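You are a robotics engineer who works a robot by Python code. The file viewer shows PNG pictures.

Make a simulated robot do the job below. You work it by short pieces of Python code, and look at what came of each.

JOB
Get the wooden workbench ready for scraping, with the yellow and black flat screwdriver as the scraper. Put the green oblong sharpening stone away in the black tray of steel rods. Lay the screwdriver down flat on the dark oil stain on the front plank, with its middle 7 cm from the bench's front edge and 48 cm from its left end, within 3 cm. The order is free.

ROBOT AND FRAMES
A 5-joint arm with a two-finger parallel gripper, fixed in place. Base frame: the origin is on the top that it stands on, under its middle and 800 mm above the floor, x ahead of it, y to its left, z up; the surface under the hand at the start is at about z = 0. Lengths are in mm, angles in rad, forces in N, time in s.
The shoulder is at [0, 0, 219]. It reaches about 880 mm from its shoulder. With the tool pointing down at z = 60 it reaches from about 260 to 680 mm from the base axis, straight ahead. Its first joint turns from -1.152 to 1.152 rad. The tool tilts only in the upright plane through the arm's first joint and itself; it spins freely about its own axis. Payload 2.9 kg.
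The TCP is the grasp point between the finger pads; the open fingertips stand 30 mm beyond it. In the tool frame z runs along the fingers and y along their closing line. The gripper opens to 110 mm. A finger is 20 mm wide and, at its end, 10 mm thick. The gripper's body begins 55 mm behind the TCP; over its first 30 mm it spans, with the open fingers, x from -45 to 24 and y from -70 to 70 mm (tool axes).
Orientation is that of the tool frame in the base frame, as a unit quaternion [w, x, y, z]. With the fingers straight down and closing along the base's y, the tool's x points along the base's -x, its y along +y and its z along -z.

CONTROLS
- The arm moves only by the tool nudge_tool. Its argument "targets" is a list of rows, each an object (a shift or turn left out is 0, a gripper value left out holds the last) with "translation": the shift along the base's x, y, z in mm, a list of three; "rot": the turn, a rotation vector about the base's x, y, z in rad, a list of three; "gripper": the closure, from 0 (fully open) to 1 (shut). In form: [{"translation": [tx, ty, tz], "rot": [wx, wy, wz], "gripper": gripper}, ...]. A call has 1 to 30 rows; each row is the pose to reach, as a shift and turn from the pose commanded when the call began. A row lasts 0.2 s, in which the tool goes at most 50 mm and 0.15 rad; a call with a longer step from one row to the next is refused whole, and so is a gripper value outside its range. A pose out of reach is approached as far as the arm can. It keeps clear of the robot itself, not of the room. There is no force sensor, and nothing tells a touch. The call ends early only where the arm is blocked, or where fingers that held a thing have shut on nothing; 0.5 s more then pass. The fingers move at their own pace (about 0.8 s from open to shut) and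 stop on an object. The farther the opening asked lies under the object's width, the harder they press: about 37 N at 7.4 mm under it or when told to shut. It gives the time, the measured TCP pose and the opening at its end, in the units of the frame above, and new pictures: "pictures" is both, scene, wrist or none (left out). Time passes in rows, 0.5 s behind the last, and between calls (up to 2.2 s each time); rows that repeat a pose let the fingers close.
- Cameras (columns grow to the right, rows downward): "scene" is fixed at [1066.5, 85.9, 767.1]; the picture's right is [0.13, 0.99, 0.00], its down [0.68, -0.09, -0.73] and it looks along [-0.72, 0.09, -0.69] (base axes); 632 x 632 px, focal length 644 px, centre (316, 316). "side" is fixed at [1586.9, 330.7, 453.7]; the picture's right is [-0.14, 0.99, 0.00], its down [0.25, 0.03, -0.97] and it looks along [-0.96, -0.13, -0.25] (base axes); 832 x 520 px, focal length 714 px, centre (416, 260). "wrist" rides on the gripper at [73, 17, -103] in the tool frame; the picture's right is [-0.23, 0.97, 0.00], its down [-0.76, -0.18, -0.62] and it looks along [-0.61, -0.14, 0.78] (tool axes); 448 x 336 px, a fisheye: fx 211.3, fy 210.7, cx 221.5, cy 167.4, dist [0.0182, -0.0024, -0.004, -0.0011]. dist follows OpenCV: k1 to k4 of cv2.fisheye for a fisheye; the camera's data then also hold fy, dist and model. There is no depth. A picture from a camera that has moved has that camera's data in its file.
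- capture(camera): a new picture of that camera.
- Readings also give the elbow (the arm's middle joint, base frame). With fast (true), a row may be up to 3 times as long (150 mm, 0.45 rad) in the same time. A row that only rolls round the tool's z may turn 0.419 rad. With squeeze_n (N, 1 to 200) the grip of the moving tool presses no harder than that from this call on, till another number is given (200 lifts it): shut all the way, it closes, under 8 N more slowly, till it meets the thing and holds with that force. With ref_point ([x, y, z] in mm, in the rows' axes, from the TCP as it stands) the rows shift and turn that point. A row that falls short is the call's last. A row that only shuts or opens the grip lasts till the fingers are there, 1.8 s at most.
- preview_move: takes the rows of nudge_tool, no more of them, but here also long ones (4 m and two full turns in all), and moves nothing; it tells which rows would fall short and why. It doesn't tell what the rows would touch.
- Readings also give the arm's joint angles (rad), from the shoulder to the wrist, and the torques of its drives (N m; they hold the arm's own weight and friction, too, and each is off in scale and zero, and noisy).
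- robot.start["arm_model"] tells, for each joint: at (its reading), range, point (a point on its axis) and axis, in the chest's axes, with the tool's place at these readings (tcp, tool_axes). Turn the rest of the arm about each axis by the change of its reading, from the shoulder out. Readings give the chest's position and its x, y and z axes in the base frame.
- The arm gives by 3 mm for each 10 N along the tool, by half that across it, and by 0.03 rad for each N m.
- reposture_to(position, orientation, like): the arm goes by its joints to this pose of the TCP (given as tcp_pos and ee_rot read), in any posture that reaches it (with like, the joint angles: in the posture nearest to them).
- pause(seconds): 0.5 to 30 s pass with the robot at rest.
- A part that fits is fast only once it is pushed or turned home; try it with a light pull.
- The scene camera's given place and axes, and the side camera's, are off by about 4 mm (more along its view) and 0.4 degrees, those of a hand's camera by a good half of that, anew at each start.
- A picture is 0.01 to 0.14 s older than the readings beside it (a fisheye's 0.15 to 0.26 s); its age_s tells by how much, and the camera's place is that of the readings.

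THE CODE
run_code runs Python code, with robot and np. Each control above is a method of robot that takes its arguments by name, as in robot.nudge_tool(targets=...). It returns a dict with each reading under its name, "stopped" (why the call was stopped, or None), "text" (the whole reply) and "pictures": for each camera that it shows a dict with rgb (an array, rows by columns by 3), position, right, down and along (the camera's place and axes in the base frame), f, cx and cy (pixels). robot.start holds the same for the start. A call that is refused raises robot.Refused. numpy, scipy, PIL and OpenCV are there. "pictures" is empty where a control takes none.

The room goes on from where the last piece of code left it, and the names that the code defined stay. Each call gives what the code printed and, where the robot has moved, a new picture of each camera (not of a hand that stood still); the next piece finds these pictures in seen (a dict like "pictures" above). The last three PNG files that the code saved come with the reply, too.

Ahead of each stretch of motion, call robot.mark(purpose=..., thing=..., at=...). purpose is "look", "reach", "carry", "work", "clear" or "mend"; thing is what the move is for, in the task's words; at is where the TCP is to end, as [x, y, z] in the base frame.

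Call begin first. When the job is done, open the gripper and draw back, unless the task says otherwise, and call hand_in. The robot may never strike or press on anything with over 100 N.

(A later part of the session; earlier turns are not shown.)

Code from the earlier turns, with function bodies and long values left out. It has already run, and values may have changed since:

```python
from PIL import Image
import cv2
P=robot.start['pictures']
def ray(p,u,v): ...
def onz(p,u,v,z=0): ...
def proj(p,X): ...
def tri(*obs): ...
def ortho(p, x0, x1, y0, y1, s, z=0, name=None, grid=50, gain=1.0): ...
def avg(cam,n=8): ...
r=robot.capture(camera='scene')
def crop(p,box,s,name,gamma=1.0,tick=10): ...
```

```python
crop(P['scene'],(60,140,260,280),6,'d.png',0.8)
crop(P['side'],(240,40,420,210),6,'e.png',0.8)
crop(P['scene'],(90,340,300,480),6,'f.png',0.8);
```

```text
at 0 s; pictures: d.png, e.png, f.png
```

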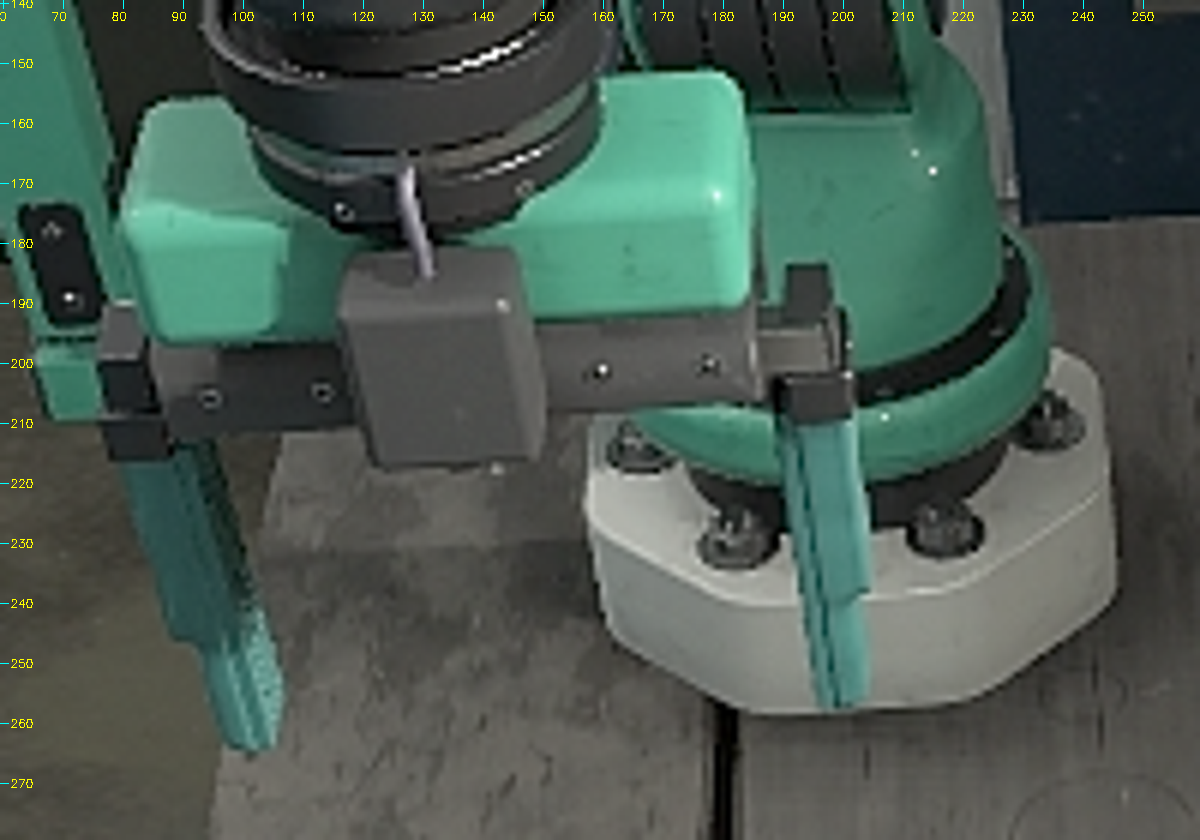

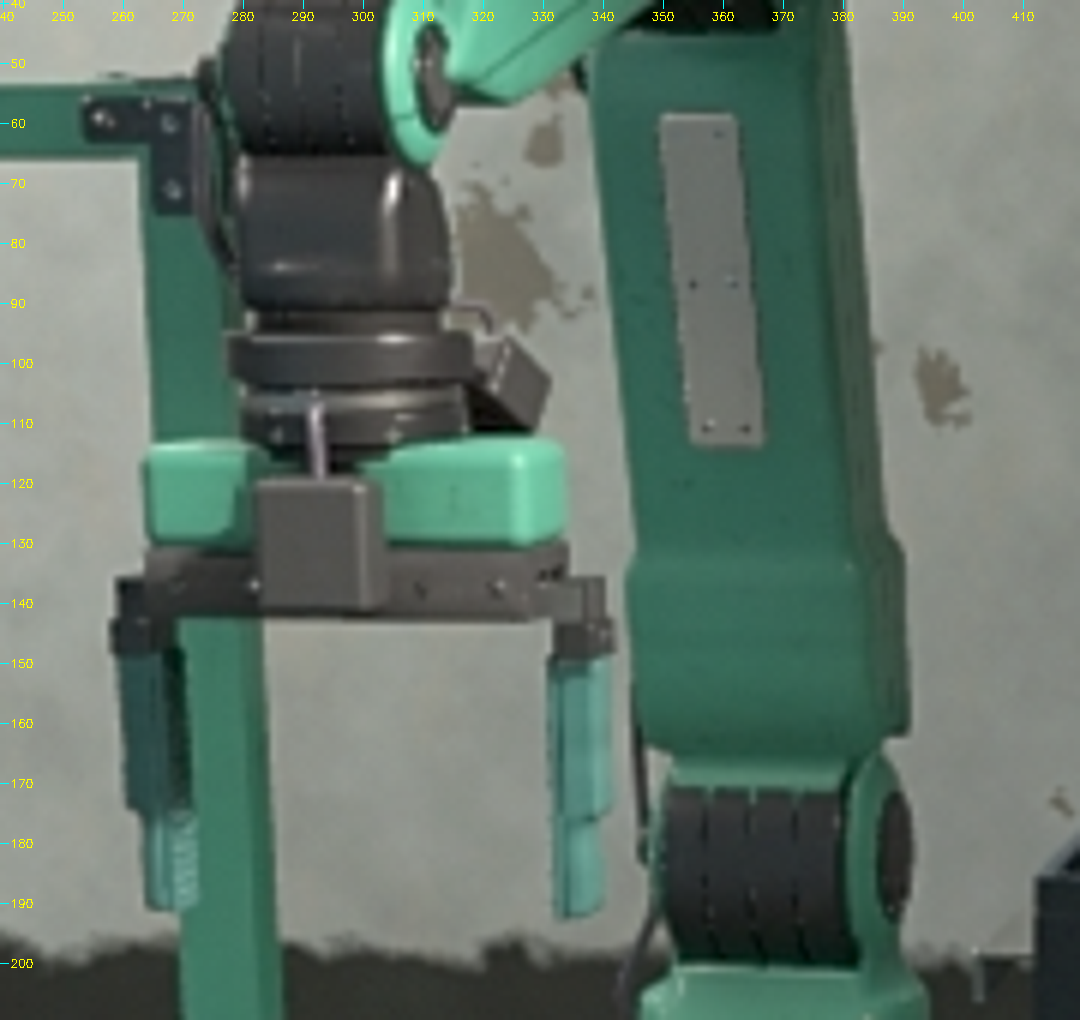

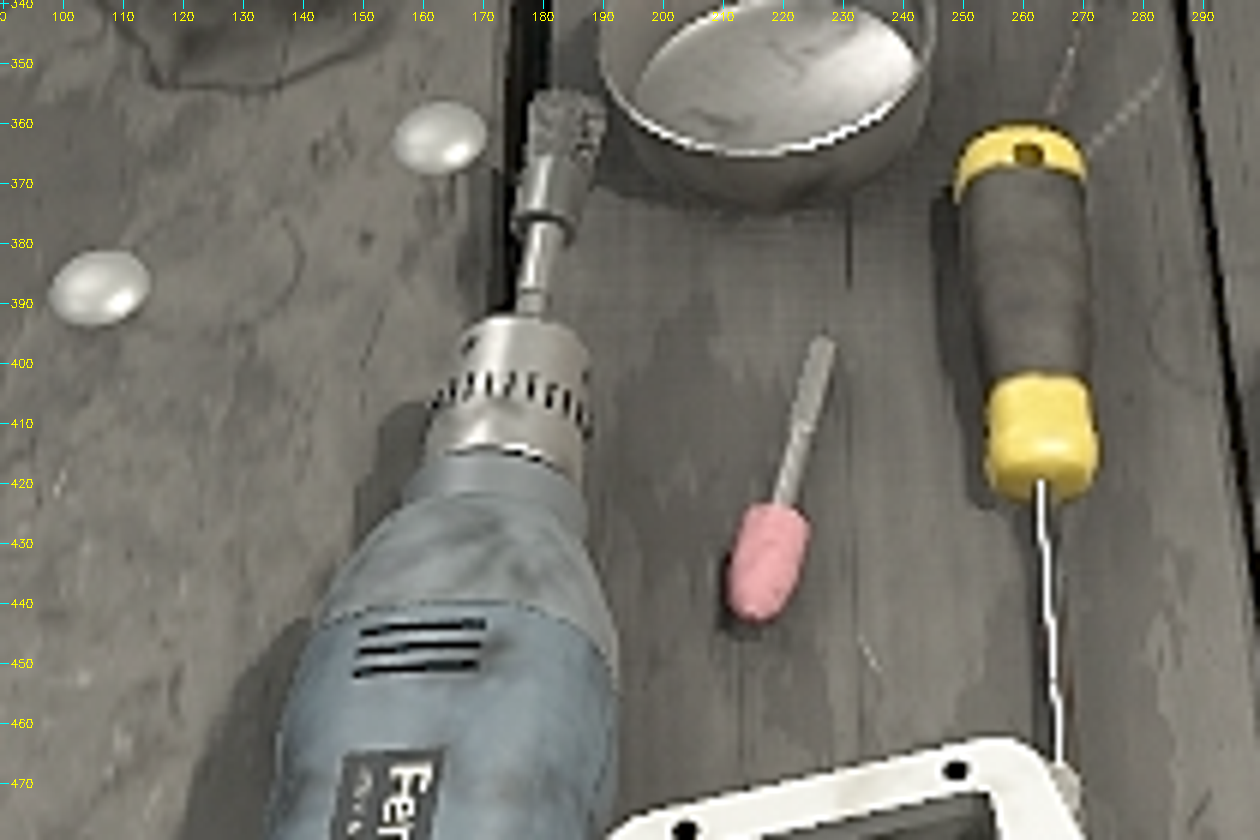

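```python
from scipy.optimize import least_squares
from scipy.spatial.transform import Rotation as Rot
def adj(p,c):
    # c: rot (cam frame) 3, shift (cam frame) 3
    q=dict(p); M=np.stack([p['right'],p['down'],p['along']],1)
    M2=M@Rot.from_rotvec(c[:3]).as_matrix()
    q['right'],q['down'],q['along']=M2.T; q['position']=p['position']+M@c[3:]
    return q
views={'S':('scene',P['scene']),'D':('side',P['side']),'W':('wrist',P['wrist'])}
N=np.nan
L={
'bolt1':(dict(S=(106.1,387.4),D=(252.4,326.3),W=(159.9,70.3)),(N,N,1.5),1.5),
'bolt2':(dict(S=(162.9,362.3),W=(197.2,36.0)),(N,N,1.5),1.5),
'stainc':(dict(S=(116.2,353.9),D=(269.5,313.8),W=(151.5,34.0)),(N,N,0),1.),
'spot':(dict(S=(150.4,379.1),W=(192.4,55.5)),(N,N,0),1.),
'hole':(dict(S=(261,365.2),W=(294,50.1),D=(376.5,317.5)),(N,N,N),1),
'shaft':(dict(S=(262.9,419.6),D=(364.3,346.3)),(N,N,N),1),
'pink':(dict(S=(217.5,433),W=(260.3,106.8)),(N,N,8),2),
'wash1':(dict(S=(366,474.2),W=(347.3,126.7)),(N,N,1),1),
'nut1':(dict(S=(418.6,487.7),W=(368.3,134.5)),(N,N,2.5),1),
'wash2':(dict(S=(411.6,460.1),D=(482.3,379.4)),(N,N,1),1),
'nut2':(dict(S=(417.3,315.4),D=(N,N)),(N,N,2.5),1),
'h1':(dict(S=(248.8,467.8),D=(332,334),W=(294,166.8)),(N,N,N),1),
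'h2':(dict(S=(203.6,478),D=(295,334)),(N,N,N),1),
'boxc':(dict(S=(520.4,515.5),D=(543.7,368.5),W=(402.2,178.5)),(N,N,N),1),
'trayf':(dict(S=(488.6,340.3),D=(589,334.6)),(N,N,N),1),
'rod3':(dict(S=(508.5,463.8),W=(408,124.8)),(N,N,N),1),
'rod2':(dict(S=(477.2,440.6),W=(403.5,112.5)),(N,N,N),1),
'fl':(dict(S=(101.4,264.5),D=(266.5,191)),(402.9+9,-36-60,259.3),1.5),
'fr':(dict(S=(199.8,257.3),D=(335.2,192.3)),(402.9+9,-36+60,259.3),1.5),
'base':(dict(S=(203,258),D=(366,283.6)),(N,0,0),2),
}
del L['nut2']
def ba(L,views):
    cams=['scene','side','wrist']; names=list(L)
    X0=[]
    for n in names:
        ob=[(views[k][1],)+uv for k,uv in L[n][0].items()]
        X0.append(tri(*ob)[0] if len(ob)>1 else np.array(L[n][1]))
    def res(x):
        C={c:x[6*i:6*i+6] for i,c in enumerate(cams)}
        V={k:adj(p,C[c]) for k,(c,p) in views.items()}
        r=[]
        for c in cams:
            s=0.6 if c=='wrist' else 1
            r+=list(C[c][:3]/(0.005*s))+list(C[c][3:]/(np.array([3,3,5])*s))
        for j,n in enumerate(names):
            X=x[18+3*j:21+3*j]
            for k,uv in L[n][0].items(): r+=list((proj(V[k],X)[0]-uv)/0.5)
            for a in range(3):
                if not np.isnan(L[n][1][a]): r.append((X[a]-L[n][1][a])/L[n][2])
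        return np.array(r)
    s=least_squares(res,np.r_[np.zeros(18),np.ravel(X0)],loss='soft_l1',x_scale='jac')
    C={c:s.x[6*i:6*i+6] for i,c in enumerate(cams)}
    V={k:adj(p,C[c]) for k,(c,p) in views.items()}
    for c in cams: print(c,np.degrees(C[c][:3]).round(2),C[c][3:].round(1))
    for j,n in enumerate(names):
        X=s.x[18+3*j:21+3*j]
        print(n,X.round(1),{k:(proj(V[k],X)[0]-uv).round(1).tolist() for k,uv in L[n][0].items()})
    return C,V
np.set_printoptions(suppress=True,precision=3,linewidth=150)
C,V=ba(L,views)
S,D,W=V['S'],V['D'],V['W']
print('stone top',[onz(S,*uv,12).round(1) for uv in [(103.3,299.3),(110.5,308),(156.3,287.5),(148,279.8)]])
print('stone bottom',[onz(S,*uv,0).round(1) for uv in [(111.5,312.8),(156.4,292.6)]])
print('stone tri',tri((S,110.5,308),(D,277,292.6)),tri((S,111.5,312.8),(D,277.3,298.6)),tri((S,156.3,287.5),(D,317.7,288)),tri((S,103.3,299.3),(D,274.3,289.3)))
print('corner',onz(D,313,251.3),onz(D,340,251.7),onz(D,415,254.3),onz(D,230,323),onz(S,93.5,280),onz(S,235,176.5),onz(W,130,60))
print('stain',onz(S,130,333))
print('rim',tri((S,464,500),(D,508.5,382.3),(W,387,154)),tri((S,401.5,335.5),(D,503.5,314)),tri((S,494,323.5),(D,590.5,315.5)),tri((S,579.5,481),(W,426,143)))
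print('floor',tri((S,565,487),(W,417.7,137)))
print('rod4 tip',tri((S,513.5,426.3),(W,420,101)),'rod1 tip',onz(S,469.6,480.6,8))
print('wall',onz(S,500,310),onz(S,590,499),onz(D,607,320),onz(D,648,437))
print('sd tip',onz(W,294.6,140.5,3),onz(W,294.6,140.5,8),'butt',onz(W,289.5,41.5,16))
```

```text
scene [ 0.01  0.21 -0.24] [-0.4  0.2  4.1]
side [ 0.09 -0.23  0.14] [ 0.   0.5 -0.8]
wrist [-0.06  0.01  0.07] [0.9 0.8 2.3]
bolt1 [ 384.1 -149.     0.5] {'S': [0.1, 0.1], 'D': [0.1, -0.3], 'W': [-0.2, 0.1]}
bolt2 [342.2 -64.5   1.4] {'S': [0.1, -0.0], 'W': [-0.1, 0.1]}
stainc [ 313.1 -141.     0.3] {'S': [-0.2, -0.2], 'D': [-0.1, 0.3], 'W': [0.2, -0.1]}
spot [374.7 -82.5   0.1] {'S': [0.1, 0.0], 'W': [-0.2, 0.0]}
hole [394.9  90.   31.7] {'S': [-0.1, -0.1], 'W': [-0.2, 0.2], 'D': [0.5, 0.1]}
shaft [483.1  85.8  11. ] {'S': [-0.3, 0.1], 'D': [0.4, -0.1]}
pink [498.4  20.   10. ] {'S': [-0.3, 0.2], 'W': [0.4, -0.3]}
wash1 [585.1 219.9   0.7] {'S': [-0.1, -0.0], 'W': [0.2, 0.1]}
nut1 [615.7 285.9   2.5] {'S': [-0.1, 0.1], 'W': [0.3, -0.0]}
wash2 [570.6 287.7   1. ] {'S': [0.2, -0.1], 'D': [-0.3, 0.1]}
h1 [606.6  63.7  77.6] {'S': [-0.1, 0.1], 'D': [0.0, -0.1], 'W': [0.2, -0.1]}
h2 [614.1   8.4  77.4] {'S': [0.1, -0.0], 'D': [-0.1, 0.0]}
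boxc [714.  373.   84.7] {'S': [0.1, -0.2], 'D': [0.0, 0.1], 'W': [-0.5, 0.2]}
trayf [361.6 466.6   5.5] {'S': [-0.1, 0.1], 'D': [0.1, -0.1]}
rod3 [599.6 415.2  11.4] {'S': [0.0, -0.0], 'W': [-0.1, 0.0]}
rod2 [559.  383.2  14.3] {'S': [0.0, -0.0], 'W': [-0.1, 0.0]}
fl [411.6 -96.6 259.8] {'S': [-0.0, 0.1], 'D': [0.2, -0.0]}
fr [411.4  24.4 259.7] {'S': [0.1, 0.0], 'D': [-0.2, 0.0]}
base [76.8 -0.3 -1. ] {'S': [0.6, -0.1], 'D': [-1.0, -0.1]}
stone top [array([ 189.6, -172. ,   12. ]), array([ 213.9, -157.3,   12. ]), array([168.8, -82.2,  12. ]), array([145.6, -98.1,  12. ])]
stone bottom [array([ 213. , -158.2,    0. ]), array([168.7, -84. ,   0. ])]
stone tri (array([ 216.6, -157. ,   14.2]), [0.5, 0.5]) (array([ 213. , -158.6,   -0.2]), [0.3, 0.3]) (array([170.9, -82.4,  13.5]), [0.5, 0.5]) (array([ 191. , -171.9,   13.1]), [0.3, 0.3])
corner [-198.689 -199.764    0.   ] [-203.438 -127.401    0.   ] [-200.569   73.772    0.   ] [ 372.144 -197.866    0.   ] [ 119.63  -199.755    0.   ] [-207.92    69.594    0.   ] [ 345.028 -198.24     0.   ]
stain [ 267.144 -122.494    0.   ]
rim (array([659.4, 329.9,  38.6]), [1.5, 1.7, 2.6]) (array([365.6, 315.2,  38.8]), [0.6, 0.6]) (array([359.6, 468.2,  41.2]), [1.3, 1.3]) (array([651.2, 487.7,  38.2]), [1.8, 1.8])
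floor (array([645.4, 475.6,  12.7]), [1.4, 1.4])
rod4 tip (array([534.9, 447.9,   7.4]), [2.1, 2.1]) rod1 tip [616.644 355.528   8.   ]
wall [287.148 513.014   0.   ] [658.835 509.272   0.   ] [261.96  509.121   0.   ] [719.852 508.804   0.   ]
sd tip [596.166  85.891   3.   ] [592.757  84.538   8.   ] butt [380.945  89.09   16.   ]
at 0 s; pictures: none, as the robot has not moved
```

```python
from scipy.interpolate import PchipInterpolator
R0=np.diag([-1.,1,-1])
def Rz(a): return Rot.from_rotvec([0,0,a]).as_matrix()
def Ry(a): return Rot.from_rotvec([0,a,0]).as_matrix()
def pose(w):
    # w: fingertip centre x,y,z, outward tilt deg, heading deg (of the pads' horizontal line), opening mm
    x,y,z,t,h=w[:5]; ph=np.arctan2(y,x); t=np.radians(t); h=np.radians(h)
    zt=np.array([np.sin(t)*np.cos(ph),np.sin(t)*np.sin(ph),-np.cos(t)])
    a=np.array([np.cos(h),np.sin(h),0]); yt=np.cross(a,zt); yt/=np.linalg.norm(yt); xt=np.cross(yt,zt)
    R=np.stack([xt,yt,zt],1)
    return np.array([x,y,z])-30*zt,R
cur=np.array([403.0,-36.3,259.2,0,0,110.])
assert np.allclose(pose(cur)[1],R0)
def plan(ws,v=42,w=0.14,start=None,ramp=2.0,nmin=2):
    st=cur if start is None else np.array(start,float)
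    Wp=np.array([st]+list(ws),float)
    def cost(a,b):
        pa,Ra=pose(a);pb,Rb=pose(b)
        return max(np.linalg.norm(pa-pb)/v,Rot.from_matrix(Rb@Ra.T).magnitude()/w,1e-6)
    s=np.r_[0,np.cumsum([cost(a,b) for a,b in zip(Wp[:-1],Wp[1:])])]
    f=PchipInterpolator(s,Wp); ss=np.linspace(0,s[-1],300); Q=f(ss)
    c=np.r_[0,np.cumsum([cost(a,b) for a,b in zip(Q[:-1],Q[1:])])]
    n=nmin
    while True:
        k=np.arange(n)+.5; sp=np.minimum(1,np.minimum(k,n-k)/ramp)
        if sp.sum()>=c[-1]: break
        n+=1
    return f(np.interp(np.cumsum(sp)/sp.sum()*c[-1],c,ss))
def rows(Q,start=None):
    p0,Ra=pose(cur if start is None else start); out=[]
    for q in Q:
        p,R=pose(q)
        out.append(dict(translation=(p-p0).tolist(),rot=Rot.from_matrix(R@Ra.T).as_rotvec().tolist(),gripper=float(np.clip(1-q[5]/110,0,1))))
    return out
def qR(q): return Rot.from_quat([q[1],q[2],q[3],q[0]]).as_matrix()
def go(Q,**kw):
    global cur,last
    r=robot.nudge_tool(targets=rows(Q),**kw); last=r
    cur=np.array(Q[-1],float); p,R=pose(cur)
    print(r['text']); print('stopped',r['stopped'],'err',np.array(r['tcp_pos'])-p,Rot.from_matrix(qR(r['ee_rot'])@R.T).as_rotvec())
    return r
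pre=[196,-150,62,-11,120.9,52]
Q=plan([[235,-140,130,-8,100,60],pre]); print(len(Q)); print(Q)
print(robot.preview_move(targets=rows(Q))['text'])
test=[pre,[191.3,-146.4,5.5,-11,120.9,44],[220,-140,150,-8,110,44],[380,100,190,0,60,44],[572,447,80,13,3,44],[572,447,11,13,3,44]]
print(robot.preview_move(targets=rows(test))['text'])
for t in (11,12,14,15):
    test[-1][3]=t;test[-2][3]=t
    print(t,robot.preview_move(targets=rows(test))['text'])
print('socket',onz(D,662,147,370),[ (lambda o,d:o+d*(509-o[1])/d[1])(*ray(D,*uv)) for uv in [(662,147),(760,197),(742,372)]])
```

```text
18
[[ 400.095  -39.103  259.135   -0.057    1.895  108.877]
 [ 391.302  -47.309  258.183   -0.258    7.577  105.556]
 [ 379.402  -57.779  255.22    -0.593   15.15   101.237]
 [ 367.313  -67.713  250.447   -1.      22.718   97.039]
 [ 355.048  -77.115  244.002   -1.473   30.279   92.958]
 [ 342.617  -85.99   236.026   -2.008   37.833   88.992]
 [ 330.029  -94.346  226.655   -2.597   45.383   85.134]
 [ 317.287 -102.193  216.024   -3.236   52.931   81.379]
 [ 304.394 -109.541  204.264   -3.92    60.483   77.719]
 [ 291.35  -116.4    191.505   -4.644   68.045   74.149]
 [ 278.159 -122.776  177.879   -5.403   75.62    70.662]
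 [ 264.831 -128.672  163.524   -6.19    83.21    67.255]
 [ 251.387 -134.089  148.597   -7.      90.807   63.926]
 [ 237.861 -139.021  133.268   -7.825   98.4     60.675]
 [ 224.143 -143.361  114.703   -8.739  105.966   57.574]
 [ 210.091 -146.968   89.3     -9.841  113.474   54.713]
 [ 199.51  -149.287   68.726  -10.712  119.052   52.67 ]
 [ 196.    -150.      62.     -11.     120.9     52.   ]]
every row is in reach
would fall short: row 1 (row 1: the arm can't take that pose from this posture; short by 225.0 mm and 1.606 rad; another posture of the arm reaches the last pose)
11 would fall short: row 1, 5 (row 1: the arm can't take that pose from this posture; short by 225.0 mm and 1.606 rad; another posture of the arm reaches the last pose)
12 would fall short: row 1 (row 1: the arm can't take that pose from this posture; short by 225.0 mm and 1.606 rad; another posture of the arm reaches the last pose)
14 would fall short: row 1 (row 1: the arm can't take that pose from this posture; short by 225.0 mm and 1.606 rad; another posture of the arm reaches the last pose)
15 would fall short: row 1 (row 1: the arm can't take that pose from this posture; short by 225.0 mm and 1.606 rad; another posture of the arm reaches the last pose)
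socket [708.336 498.674 370.   ] [array([654.215, 509.   , 364.868]), array([1035.084,  509.   ,  365.081]), array([1041.427,  509.   ,  228.614])]
at 0 s; pictures: scene, wrist, side
```

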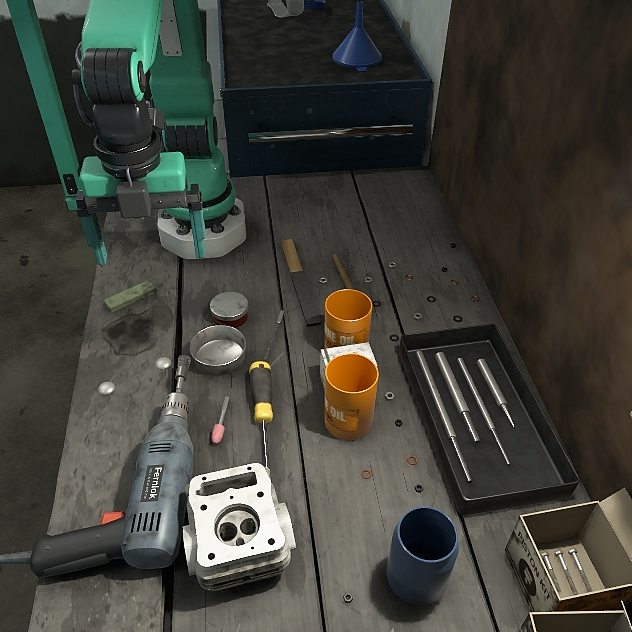

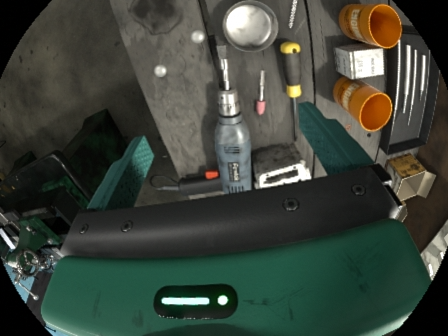

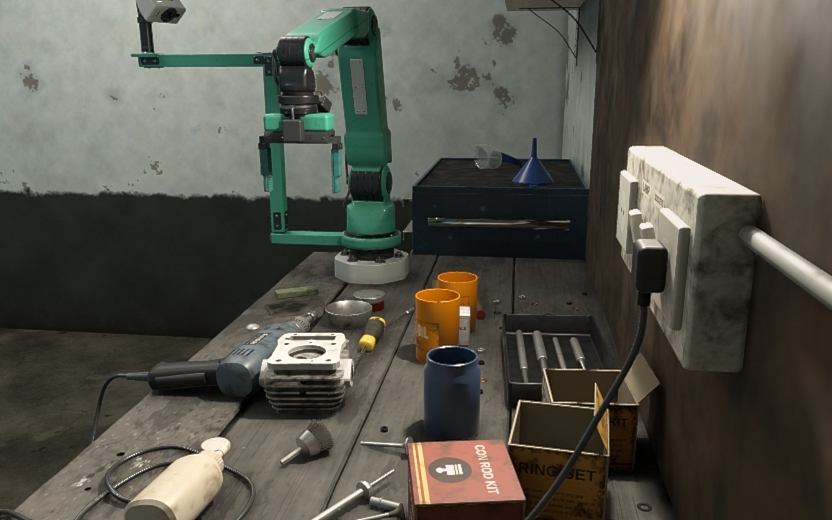

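```python
g=[191.3,-146.4,5.5,-11,120.9,44]
robot.mark(purpose='reach',thing='green oblong sharpening stone',at=pose(g)[0].round(1).tolist())
r=go(Q)
```

```text
time_s: 4.2
tcp_pos: [200.3, -155.1, 90.7]
ee_rot: [-0.013, 0.864, -0.494, -0.096]
opening: 52.1
joint angles: [0.654, 0.136, 0.0, 2.402, 0.0, 0.798, -2.759]
joint torques: [-0.75, -5.49, -1.03, -2.84, 0.11, -0.1, -0.08]
elbow: [60.3, -47.0, 550.7]
joints allow a turn about the tool's z of: [5.76, -0.175]
chest position: [-0.2, 0.0, 218.7]
chest axes: [[1.0, 0.0, 0.0], [0.0, 1.0, 0.0], [0.0, 0.0, 1.0]]
stopped None err [-0.246 -1.621 -0.749] [ 0.001  0.002 -0.001]
at 4 s; pictures: scene, wrist, side
```

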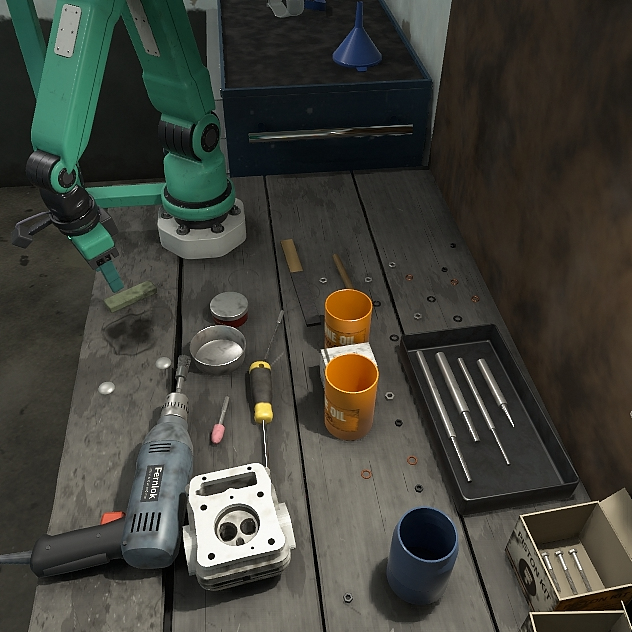

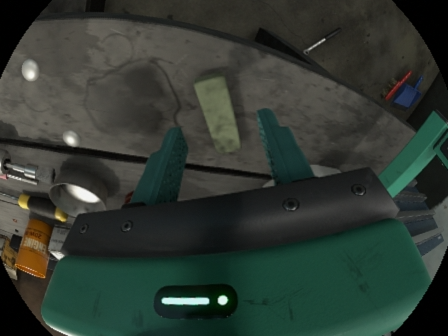

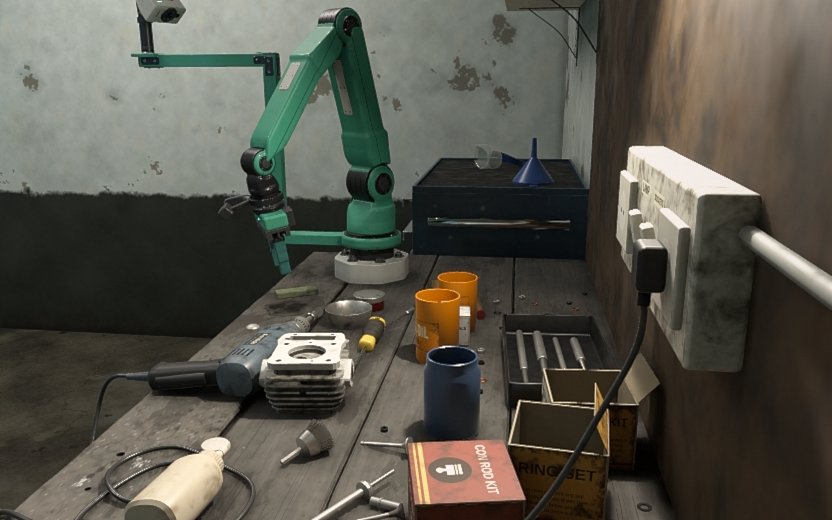

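```python
P1=dict(seen)
W1=adj(P1['wrist'],C['wrist'])
crop(P1['wrist'],(150,60,310,180),7,'a.png',0.7)
ortho(W1,100,420,-230,-30,3.5,13,'b.png',grid=20,gain=1.6)
crop(P1['wrist'],(0,30,200,190),6,'c.png',0.7)
print(P1['wrist']['position'],last['tcp_pos'])
```

```text
[ 239.4 -237.2  180. ] [200.3, -155.1, 90.7]
at 4 s; pictures: a.png, b.png, c.png
```

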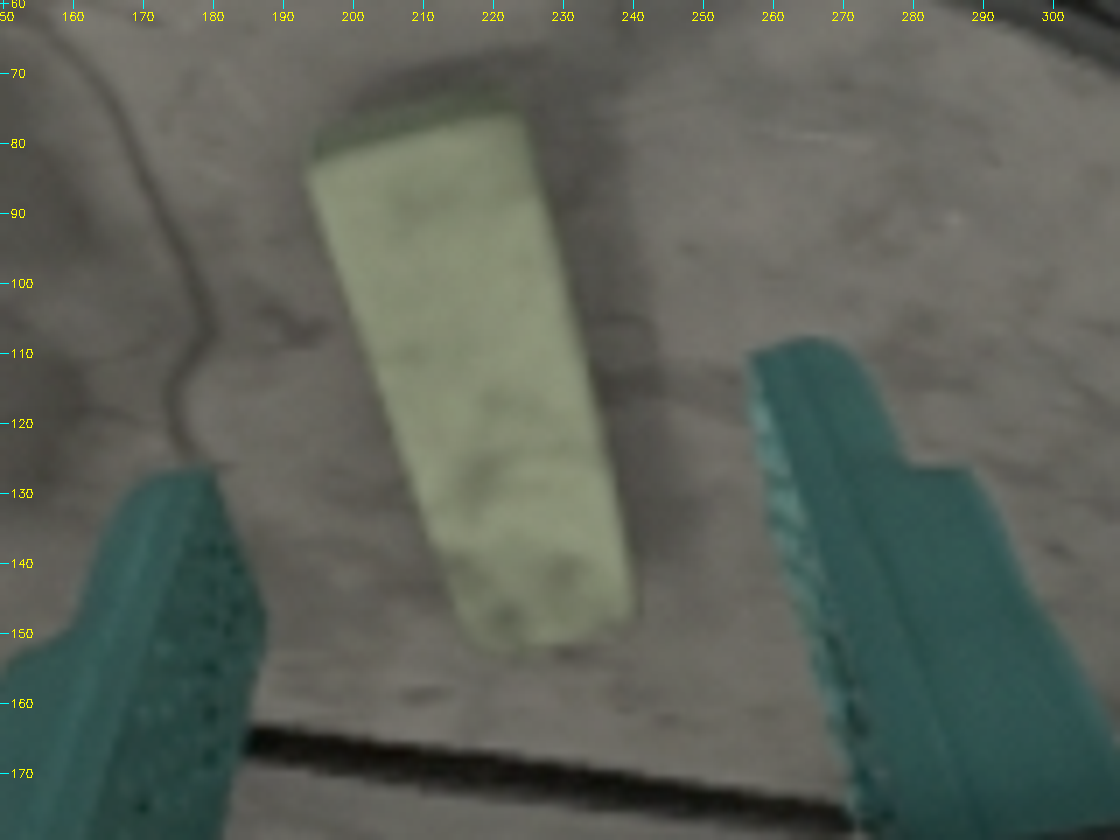

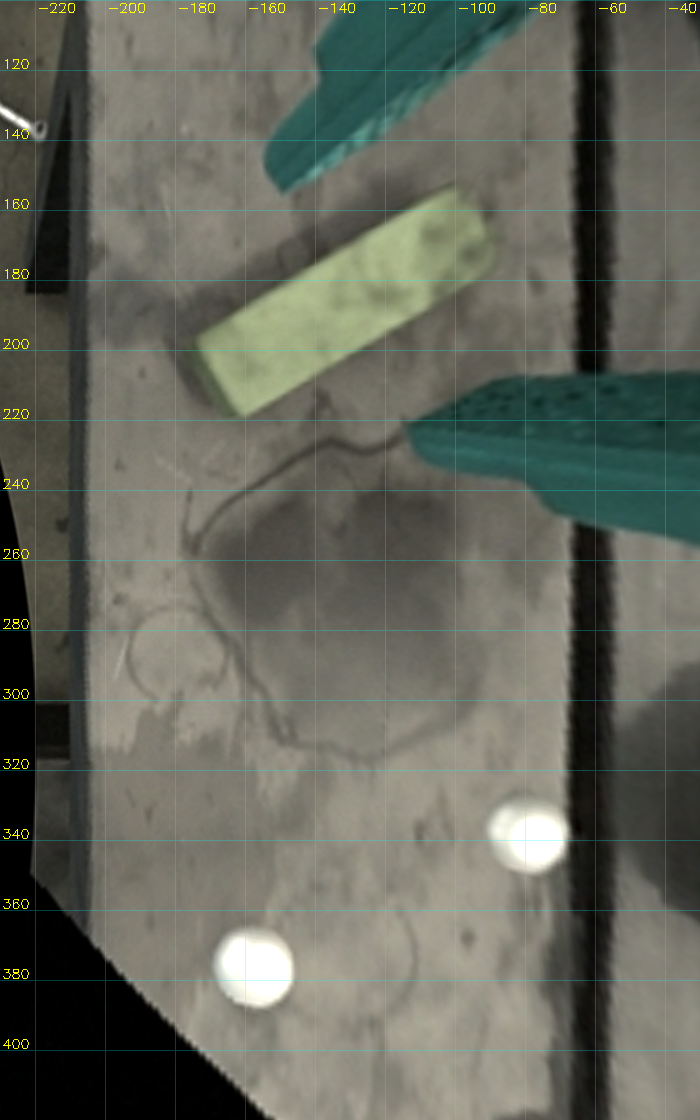

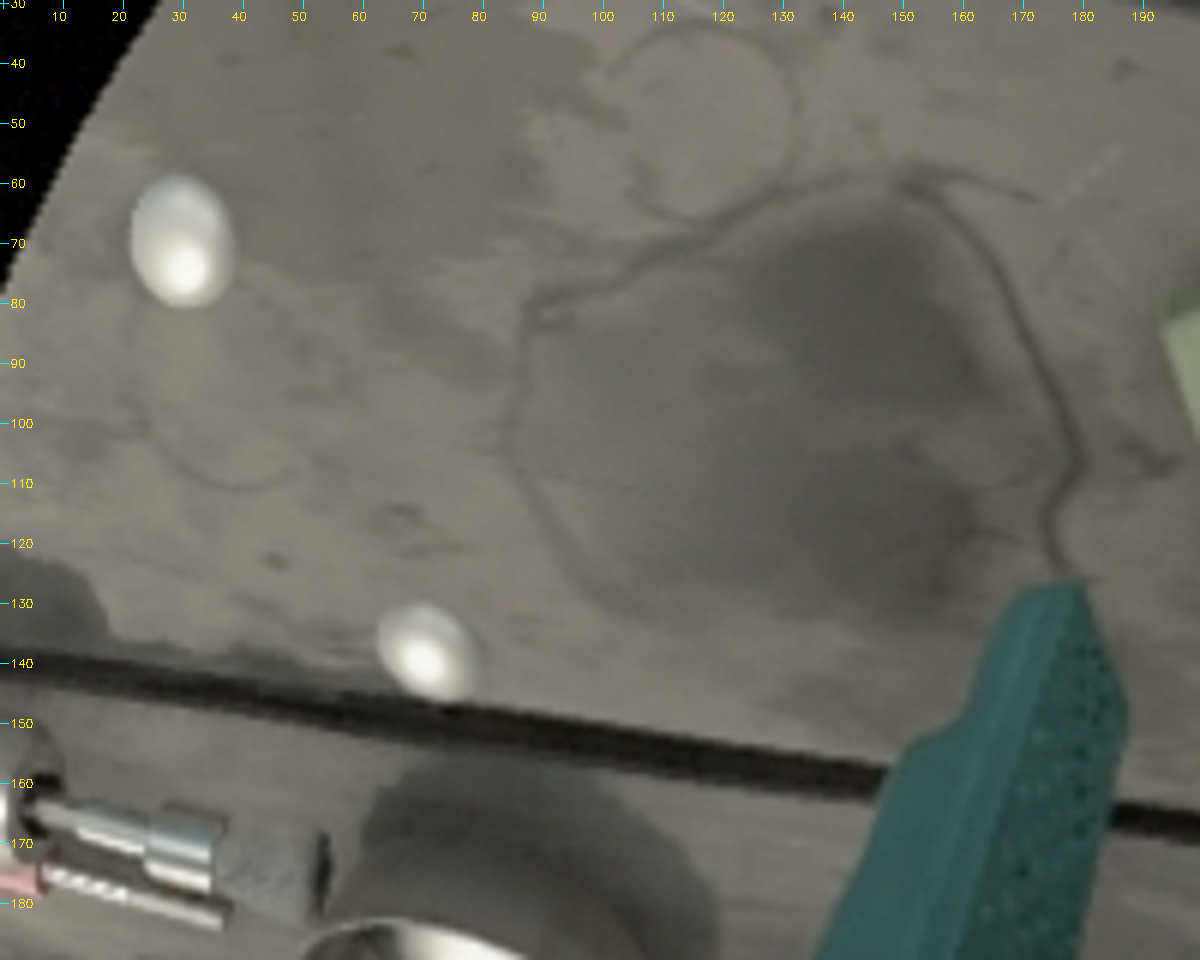

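```python
views['W1']=('wrist',P1['wrist'])
L['bolt1'][0]['W1']=(29.8,69.7); L['bolt2'][0]['W1']=(71.3,138.2); L['stainc'][0]['W1']=(87.5,80); L['spot'][0]['W1']=(45.3,122.9)
L['st1']=(dict(S=(110.5,308),D=(277,292.6),W1=(193.2,83)),(N,N,N),1)
L['st2']=(dict(S=(103.3,299.3),D=(274.3,289.3),W1=(224,75)),(N,N,N),1)
L['stn']=(dict(S=(102.3,329),W1=(151,59.7)),(N,N,0),1)
L['sp2']=(dict(S=(129,308.7),W1=(193,107)),(N,N,0),1)
C,V=ba(L,views); S,D,W,W1=V['S'],V['D'],V['W'],V['W1']
for z in (11,12,13):
    c=np.array([onz(W1,*uv,z) for uv in [(193.2,83),(224,75),(241.3,149),(217,155)]])
    d=(c[2]+c[3]-c[0]-c[1])/2
    print(z,c.mean(0),np.linalg.norm(d),np.degrees(np.arctan2(d[1],d[0])),np.linalg.norm(c[0]-c[1]),np.linalg.norm(c[2]-c[3]))
# fingertip corners in tool frame
Rt=qR(last['ee_rot']);pt=np.array(last['tcp_pos'])
for uv in [(180,126.3),(256.5,110.3),(187.5,147)]:
    o,d=ray(W1,*uv);o=Rt.T@(o-pt);d=Rt.T@d; print(o+d*(30-o[2])/d[2])
print('edge',onz(W1,100,18),onz(W1,300,68))
```

```text
scene [-0.16  0.22 -0.3 ] [-0.1 -0.5  2.2]
side [ 0.   -0.27  0.09] [ 0.6 -0.3 -2.6]
wrist [-0.04 -0.02  0.03] [2.  3.3 3.6]
bolt1 [ 386.6 -149.    -0.3] {'S': [0.2, 0.1], 'D': [0.0, -0.2], 'W': [-0.1, -0.2], 'W1': [-0.2, -0.1]}
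bolt2 [344.6 -64.5   0.5] {'S': [0.2, -0.1], 'W': [-0.2, -0.1], 'W1': [-0.2, -0.0]}
stainc [ 316.4 -140.9    0.1] {'S': [-0.1, -0.2], 'D': [-0.2, 0.1], 'W': [0.4, 0.2], 'W1': [0.1, 0.0]}
spot [377.8 -82.5  -0.1] {'S': [0.1, 0.0], 'W': [-0.2, 0.1], 'W1': [0.1, 0.1]}
hole [397.8  90.3  31.5] {'S': [-0.0, -0.1], 'W': [-0.3, 0.2], 'D': [0.5, 0.0]}
shaft [485.8  86.   10.7] {'S': [-0.2, 0.1], 'D': [0.3, -0.1]}
pink [501.3  20.1  10. ] {'S': [-0.2, 0.2], 'W': [0.3, -0.3]}
wash1 [587.8 220.2   0.7] {'S': [-0.1, -0.0], 'W': [0.2, 0.1]}
nut1 [618.3 286.3   2.5] {'S': [-0.1, 0.1], 'W': [0.4, -0.1]}
wash2 [573.3 288.    1.1] {'S': [0.2, -0.1], 'D': [-0.2, 0.1]}
h1 [609.3  63.9  77.7] {'S': [-0.1, 0.2], 'D': [-0.0, -0.2], 'W': [0.1, -0.2]}
h2 [616.4   8.5  77.1] {'S': [0.1, -0.1], 'D': [-0.2, 0.0]}
boxc [716.4 373.4  85.1] {'S': [-0.0, -0.1], 'D': [0.1, 0.1], 'W': [-0.4, 0.2]}
trayf [364.5 466.5   5.6] {'S': [-0.1, 0.1], 'D': [0.1, -0.1]}
rod3 [602.2 415.6  11.6] {'S': [0.0, -0.0], 'W': [-0.1, 0.0]}
rod2 [561.6 383.5  14.5] {'S': [0.0, -0.0], 'W': [-0.1, 0.0]}
fl [412.6 -97.  258.9] {'S': [-0.1, -0.1], 'D': [0.3, -0.0]}
fr [412.3  24.2 258.9] {'S': [0.0, -0.1], 'D': [-0.1, 0.1]}
base [80.7 -0.2 -1.5] {'S': [0.7, -0.1], 'D': [-1.1, -0.2]}
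st1 [ 217.4 -158.2   11.7] {'S': [-0.6, 0.0], 'D': [0.0, 0.4], 'W1': [0.0, 0.2]}
st2 [ 194.3 -172.1   12.1] {'S': [-0.2, 0.2], 'D': [-0.0, 0.0], 'W1': [0.0, 0.2]}
stn [ 257.2 -168.6    0.9] {'S': [0.2, 0.2], 'W1': [0.1, -0.1]}
sp2 [ 210.4 -128.4    0.4] {'S': [0.3, -0.0], 'W1': [0.0, -0.2]}
11 [ 182.763 -125.883   11.   ] 90.66021928564105 120.40945400902002 27.03293755089714 28.041800070070803
12 [ 183.077 -126.517   12.   ] 90.12448079054884 120.40945400902002 26.873191794758917 27.876092641966295
13 [ 183.392 -127.151   13.   ] 89.58874229545668 120.40945400902005 26.71344603862076 27.710385213861777
[  8.157 -28.256  30.   ]
[ 8.045 26.266 30.   ]
[ -9.95  -28.522  30.   ]
edge [ 307.002 -200.388    0.   ] [ 124.487 -198.102    0.   ]
at 4 s; pictures: none, as the robot has not moved
```

```python
g=[194,-146,5.3,-10,120.4,41]
robot.mark(purpose='reach',thing='green oblong sharpening stone',at=pose(g)[0].round(1).tolist())
Q=plan([g],v=16)
Q=np.vstack([Q,g,g[:5]+[0]])
print(len(Q))
r=go(Q)
```

```text
8
time_s: 6.6
tcp_pos: [197.4, -150.1, 34.2]
ee_rot: [-0.01, 0.863, -0.498, -0.087]
opening: 27.0
joint angles: [0.646, 0.295, 0.0, 2.456, 0.0, 0.565, -2.74]
joint torques: [-0.14, -6.48, -0.96, -2.11, 0.08, -0.08, -0.08]
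elbow: [104.4, -76.5, 535.1]
joints allow a turn about the tool's z of: [5.76, -0.175]
chest position: [-0.2, 0.0, 218.7]
chest axes: [[1.0, 0.0, 0.0], [0.0, 1.0, 0.0], [0.0, 0.0, 1.0]]
stopped None err [-0.762 -0.967 -0.644] [-0.001  0.002 -0.001]
at 7 s; pictures: scene, wrist, side
```

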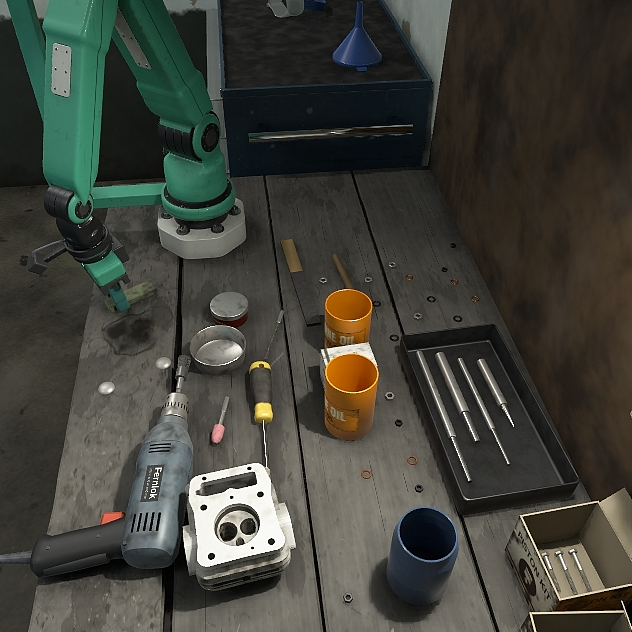

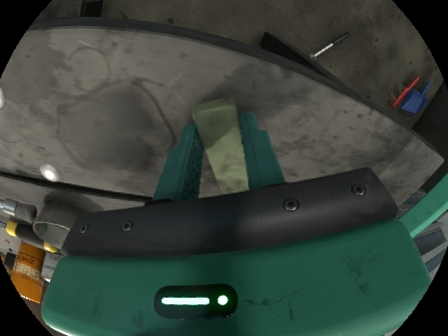

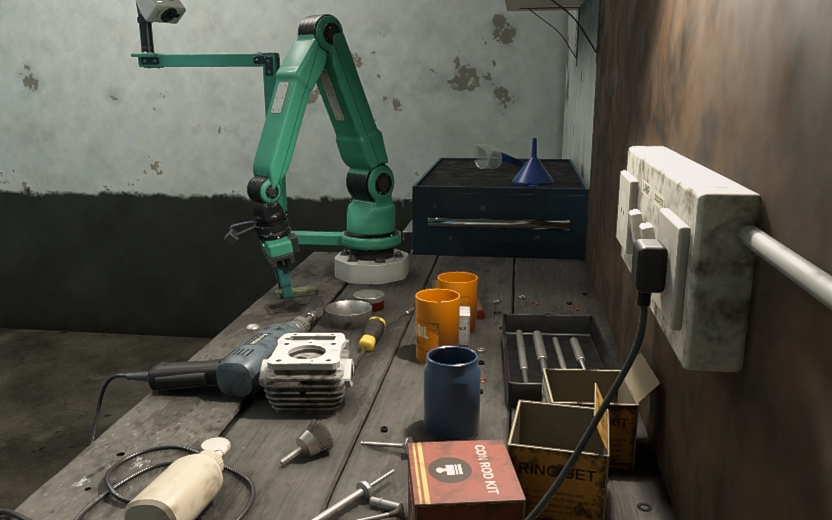

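```python
P2=dict(seen); grip_r=last
print('cups',tri((S,351.5,373),(D,437.5,295),(W,375.5,111)),tri((S,348.5,305),(D,457.5,276),(W,385,26)))
ws=[[197,-146,45,-9.5,118,0],[255,-70,135,-5,100,0],[410,200,170,3,48,0],[545,412,135,11,8,0],[573,446,62,12.5,3,0]]
Q=plan(ws,v=42,w=0.13); print(len(Q)); print(Q)
print(robot.preview_move(targets=rows(Q))['text'])
crop(P2['wrist'],(150,70,310,210),6,'a.png',0.7);
```

```text
cups (array([495.6, 210.5, 108.4]), [0.9, 0.9, 0.6]) (array([352. , 230.1, 100.2]), [0.8, 0.9, 0.6])
22
[[ 194.242 -146.      15.641   -9.914  119.946    0.   ]
 [ 197.22  -145.975   46.507   -9.469  117.857    0.   ]
 [ 209.836 -132.77    82.817   -8.286  113.224    0.   ]
 [ 227.842 -108.713  110.654   -6.892  107.987    0.   ]
 [ 248.368  -79.611  131.053   -5.438  102.053    0.   ]
 [ 270.443  -46.453  141.734   -4.051   94.975    0.   ]
 [ 291.442  -11.635  149.664   -2.885   87.933    0.   ]
 [ 311.711   24.057  156.036   -1.853   81.001    0.   ]
 [ 331.629   60.258  161.115   -0.889   74.141    0.   ]
 [ 351.49    96.721  165.035    0.053   67.325    0.   ]
 [ 371.559  133.253  167.848    1.018   60.53     0.   ]
 [ 392.114  169.665  169.531    2.047   53.731    0.   ]
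 [ 413.476  205.742  169.974    3.193   46.904    0.   ]
 [ 435.231  241.646  168.763    4.441   39.977    0.   ]
 [ 457.079  277.449  165.956    5.741   33.014    0.   ]
 [ 479.087  313.02   161.587    7.074   26.114    0.   ]
 [ 501.34   348.174  155.412    8.428   19.387    0.   ]
 [ 523.971  382.528  146.723    9.788   13.025    0.   ]
 [ 547.104  414.739  133.191   11.116    7.573    0.   ]
 [ 562.361  433.977  100.202   11.945    4.622    0.   ]
 [ 570.443  443.281   71.662   12.369    3.331    0.   ]
 [ 573.     446.      62.      12.5      3.       0.   ]]
every row is in reach
at 7 s; pictures: scene, wrist, side, a.png
```

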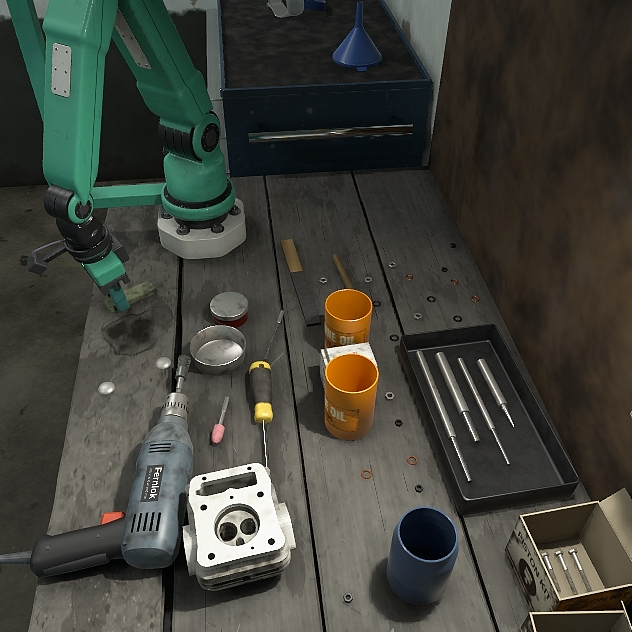

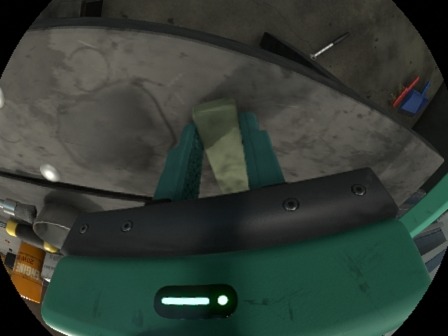

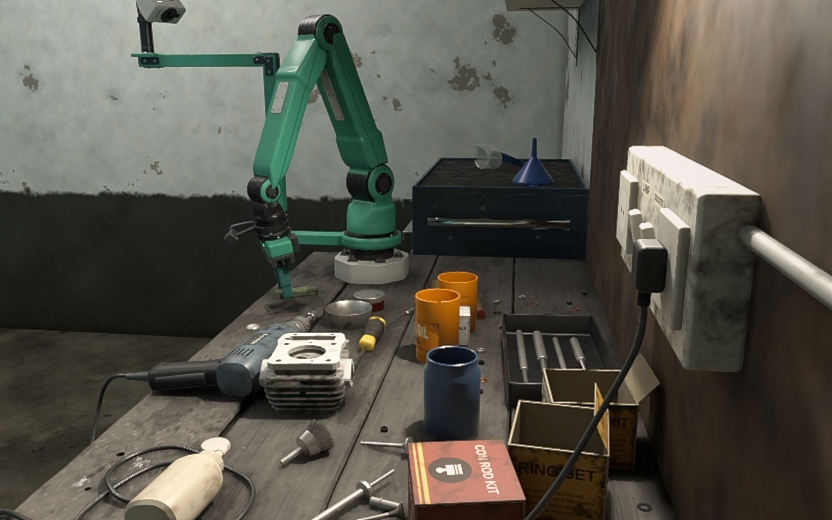

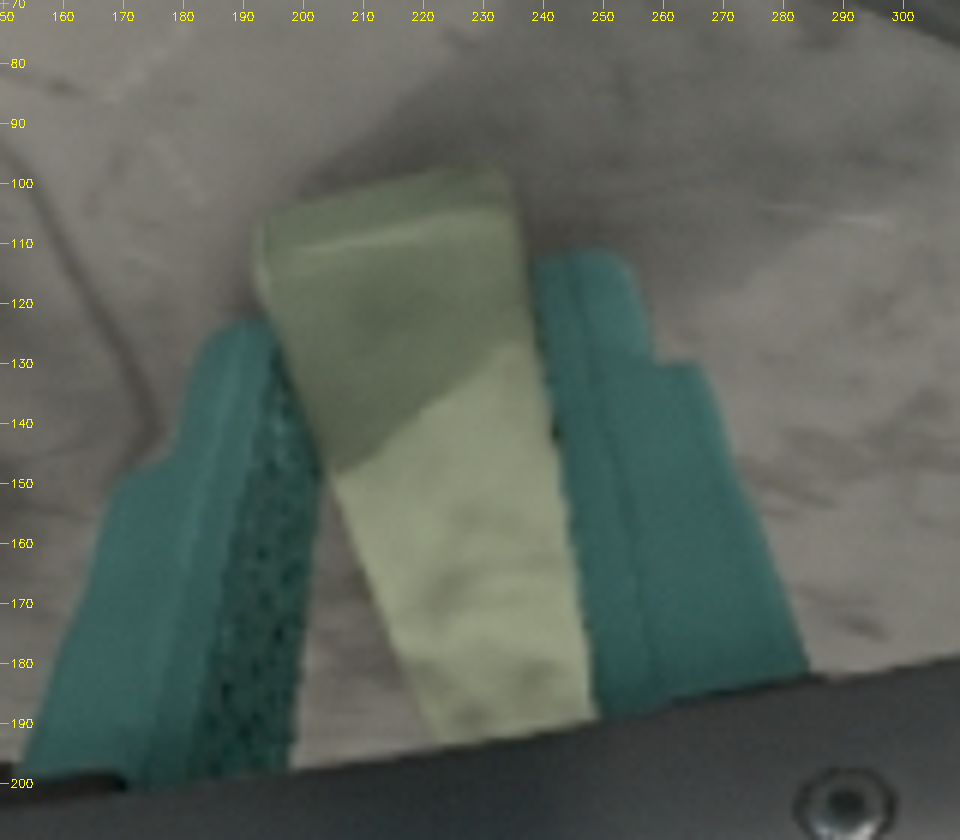

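```python
Q=plan(ws,v=42,w=0.13,ramp=3)
robot.mark(purpose='carry',thing='green oblong sharpening stone',at=pose([573,446,11,12.5,3])[0].round(1).tolist())
r=go(Q)
```

```text
time_s: 11.9
tcp_pos: [568.4, 440.1, 92.4]
ee_rot: [0.088, -0.022, 0.994, 0.064]
opening: 27.0
joint angles: [-0.66, 1.272, 0.0, 0.394, 0.0, 1.255, 0.616]
joint torques: [-0.27, -17.24, -0.97, -6.27, 0.09, -0.39, -0.07]
elbow: [262.6, 202.3, 290.0]
joints allow a turn about the tool's z of: [2.269, -3.491]
chest position: [-0.2, 0.0, 218.7]
chest axes: [[1.0, 0.0, 0.0], [0.0, 1.0, 0.0], [0.0, 0.0, 1.0]]
stopped None err [ 0.524 -1.912  1.111] [-0.002 -0.002  0.003]
at 12 s; pictures: scene, wrist, side
```

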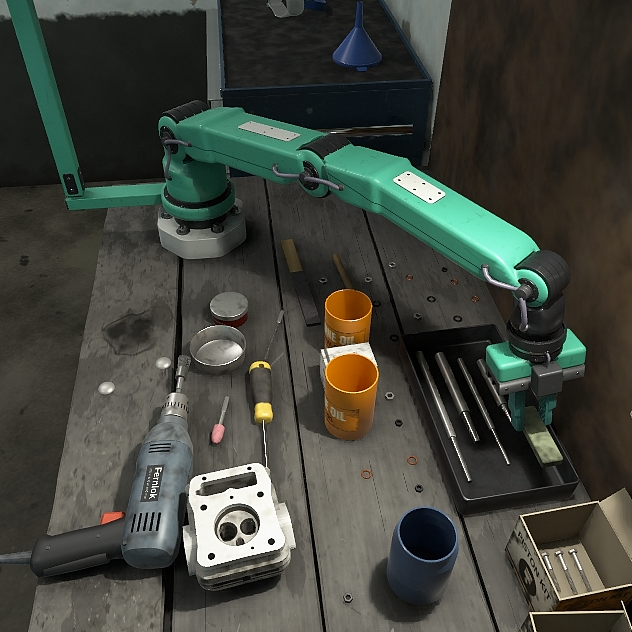

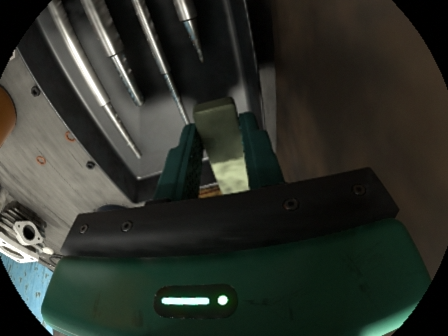

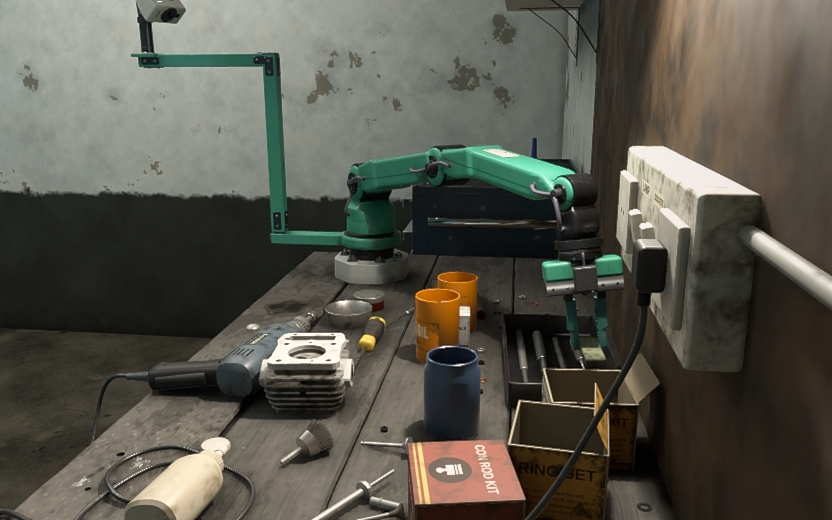

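```python
P3=dict(seen)
crop(P3['wrist'],(100,0,300,210),6,'a.png',0.55)
crop(P3['scene'],(480,385,590,505),10,'b.png',0.6)
crop(P3['side'],(545,290,635,380),10,'c.png',0.7)
# stone corners predicted from the grasp
Rg=qR(grip_r['ee_rot']);pg=np.array(grip_r['tcp_pos']);Rt=qR(last['ee_rot']);pt=np.array(last['tcp_pos'])
a=np.array([np.cos(np.radians(120.4)),np.sin(np.radians(120.4)),0]);b=np.array([-a[1],a[0],0])
cs=np.array([np.array([182.5,-128,z])+i*45*a+j*13.7*b for z in (0,12) for i,j in[(-1,-1),(-1,1),(1,1),(1,-1)]])
st_tool=(cs-pg)@Rg; now=st_tool@Rt.T+pt
print(st_tool);print(now);print(proj(S,now));print(proj(D,now));print(proj(adj(P3['wrist'],C['wrist']),now))
```

```text
[[ 23.489 -14.392  29.901]
 [ 23.819  12.942  31.773]
 [-65.014  13.026  46.218]
 [-65.344 -14.308  44.346]
 [ 21.568 -13.56   18.085]
 [ 21.898  13.774  19.956]
 [-66.935  13.858  34.402]
 [-67.265 -13.476  32.53 ]]
[[551.234 428.996  57.258]
 [549.728 456.314  58.743]
 [639.581 461.174  60.435]
 [641.087 433.856  58.951]
 [551.044 428.334  69.239]
 [549.538 455.653  70.723]
 [639.391 460.512  72.416]
 [640.897 433.194  70.931]]
[[512.334 412.76 ]
 [531.175 409.333]
 [560.685 463.312]
 [540.449 467.184]
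 [513.715 407.266]
 [532.727 403.824]
 [562.655 457.903]
 [542.223 461.796]]
[[576.99  344.433]
 [595.438 344.039]
 [605.555 366.569]
 [585.463 366.938]
 [576.963 336.925]
 [595.458 336.511]
 [605.605 358.441]
 [585.457 358.832]]
[[188.489 104.05 ]
 [228.913  93.305]
 [248.271 178.527]
 [219.95  185.09 ]
 [188.135 113.492]
 [231.591 102.053]
 [250.757 188.581]
 [221.291 195.303]]
at 12 s; pictures: a.png, b.png, c.png
```

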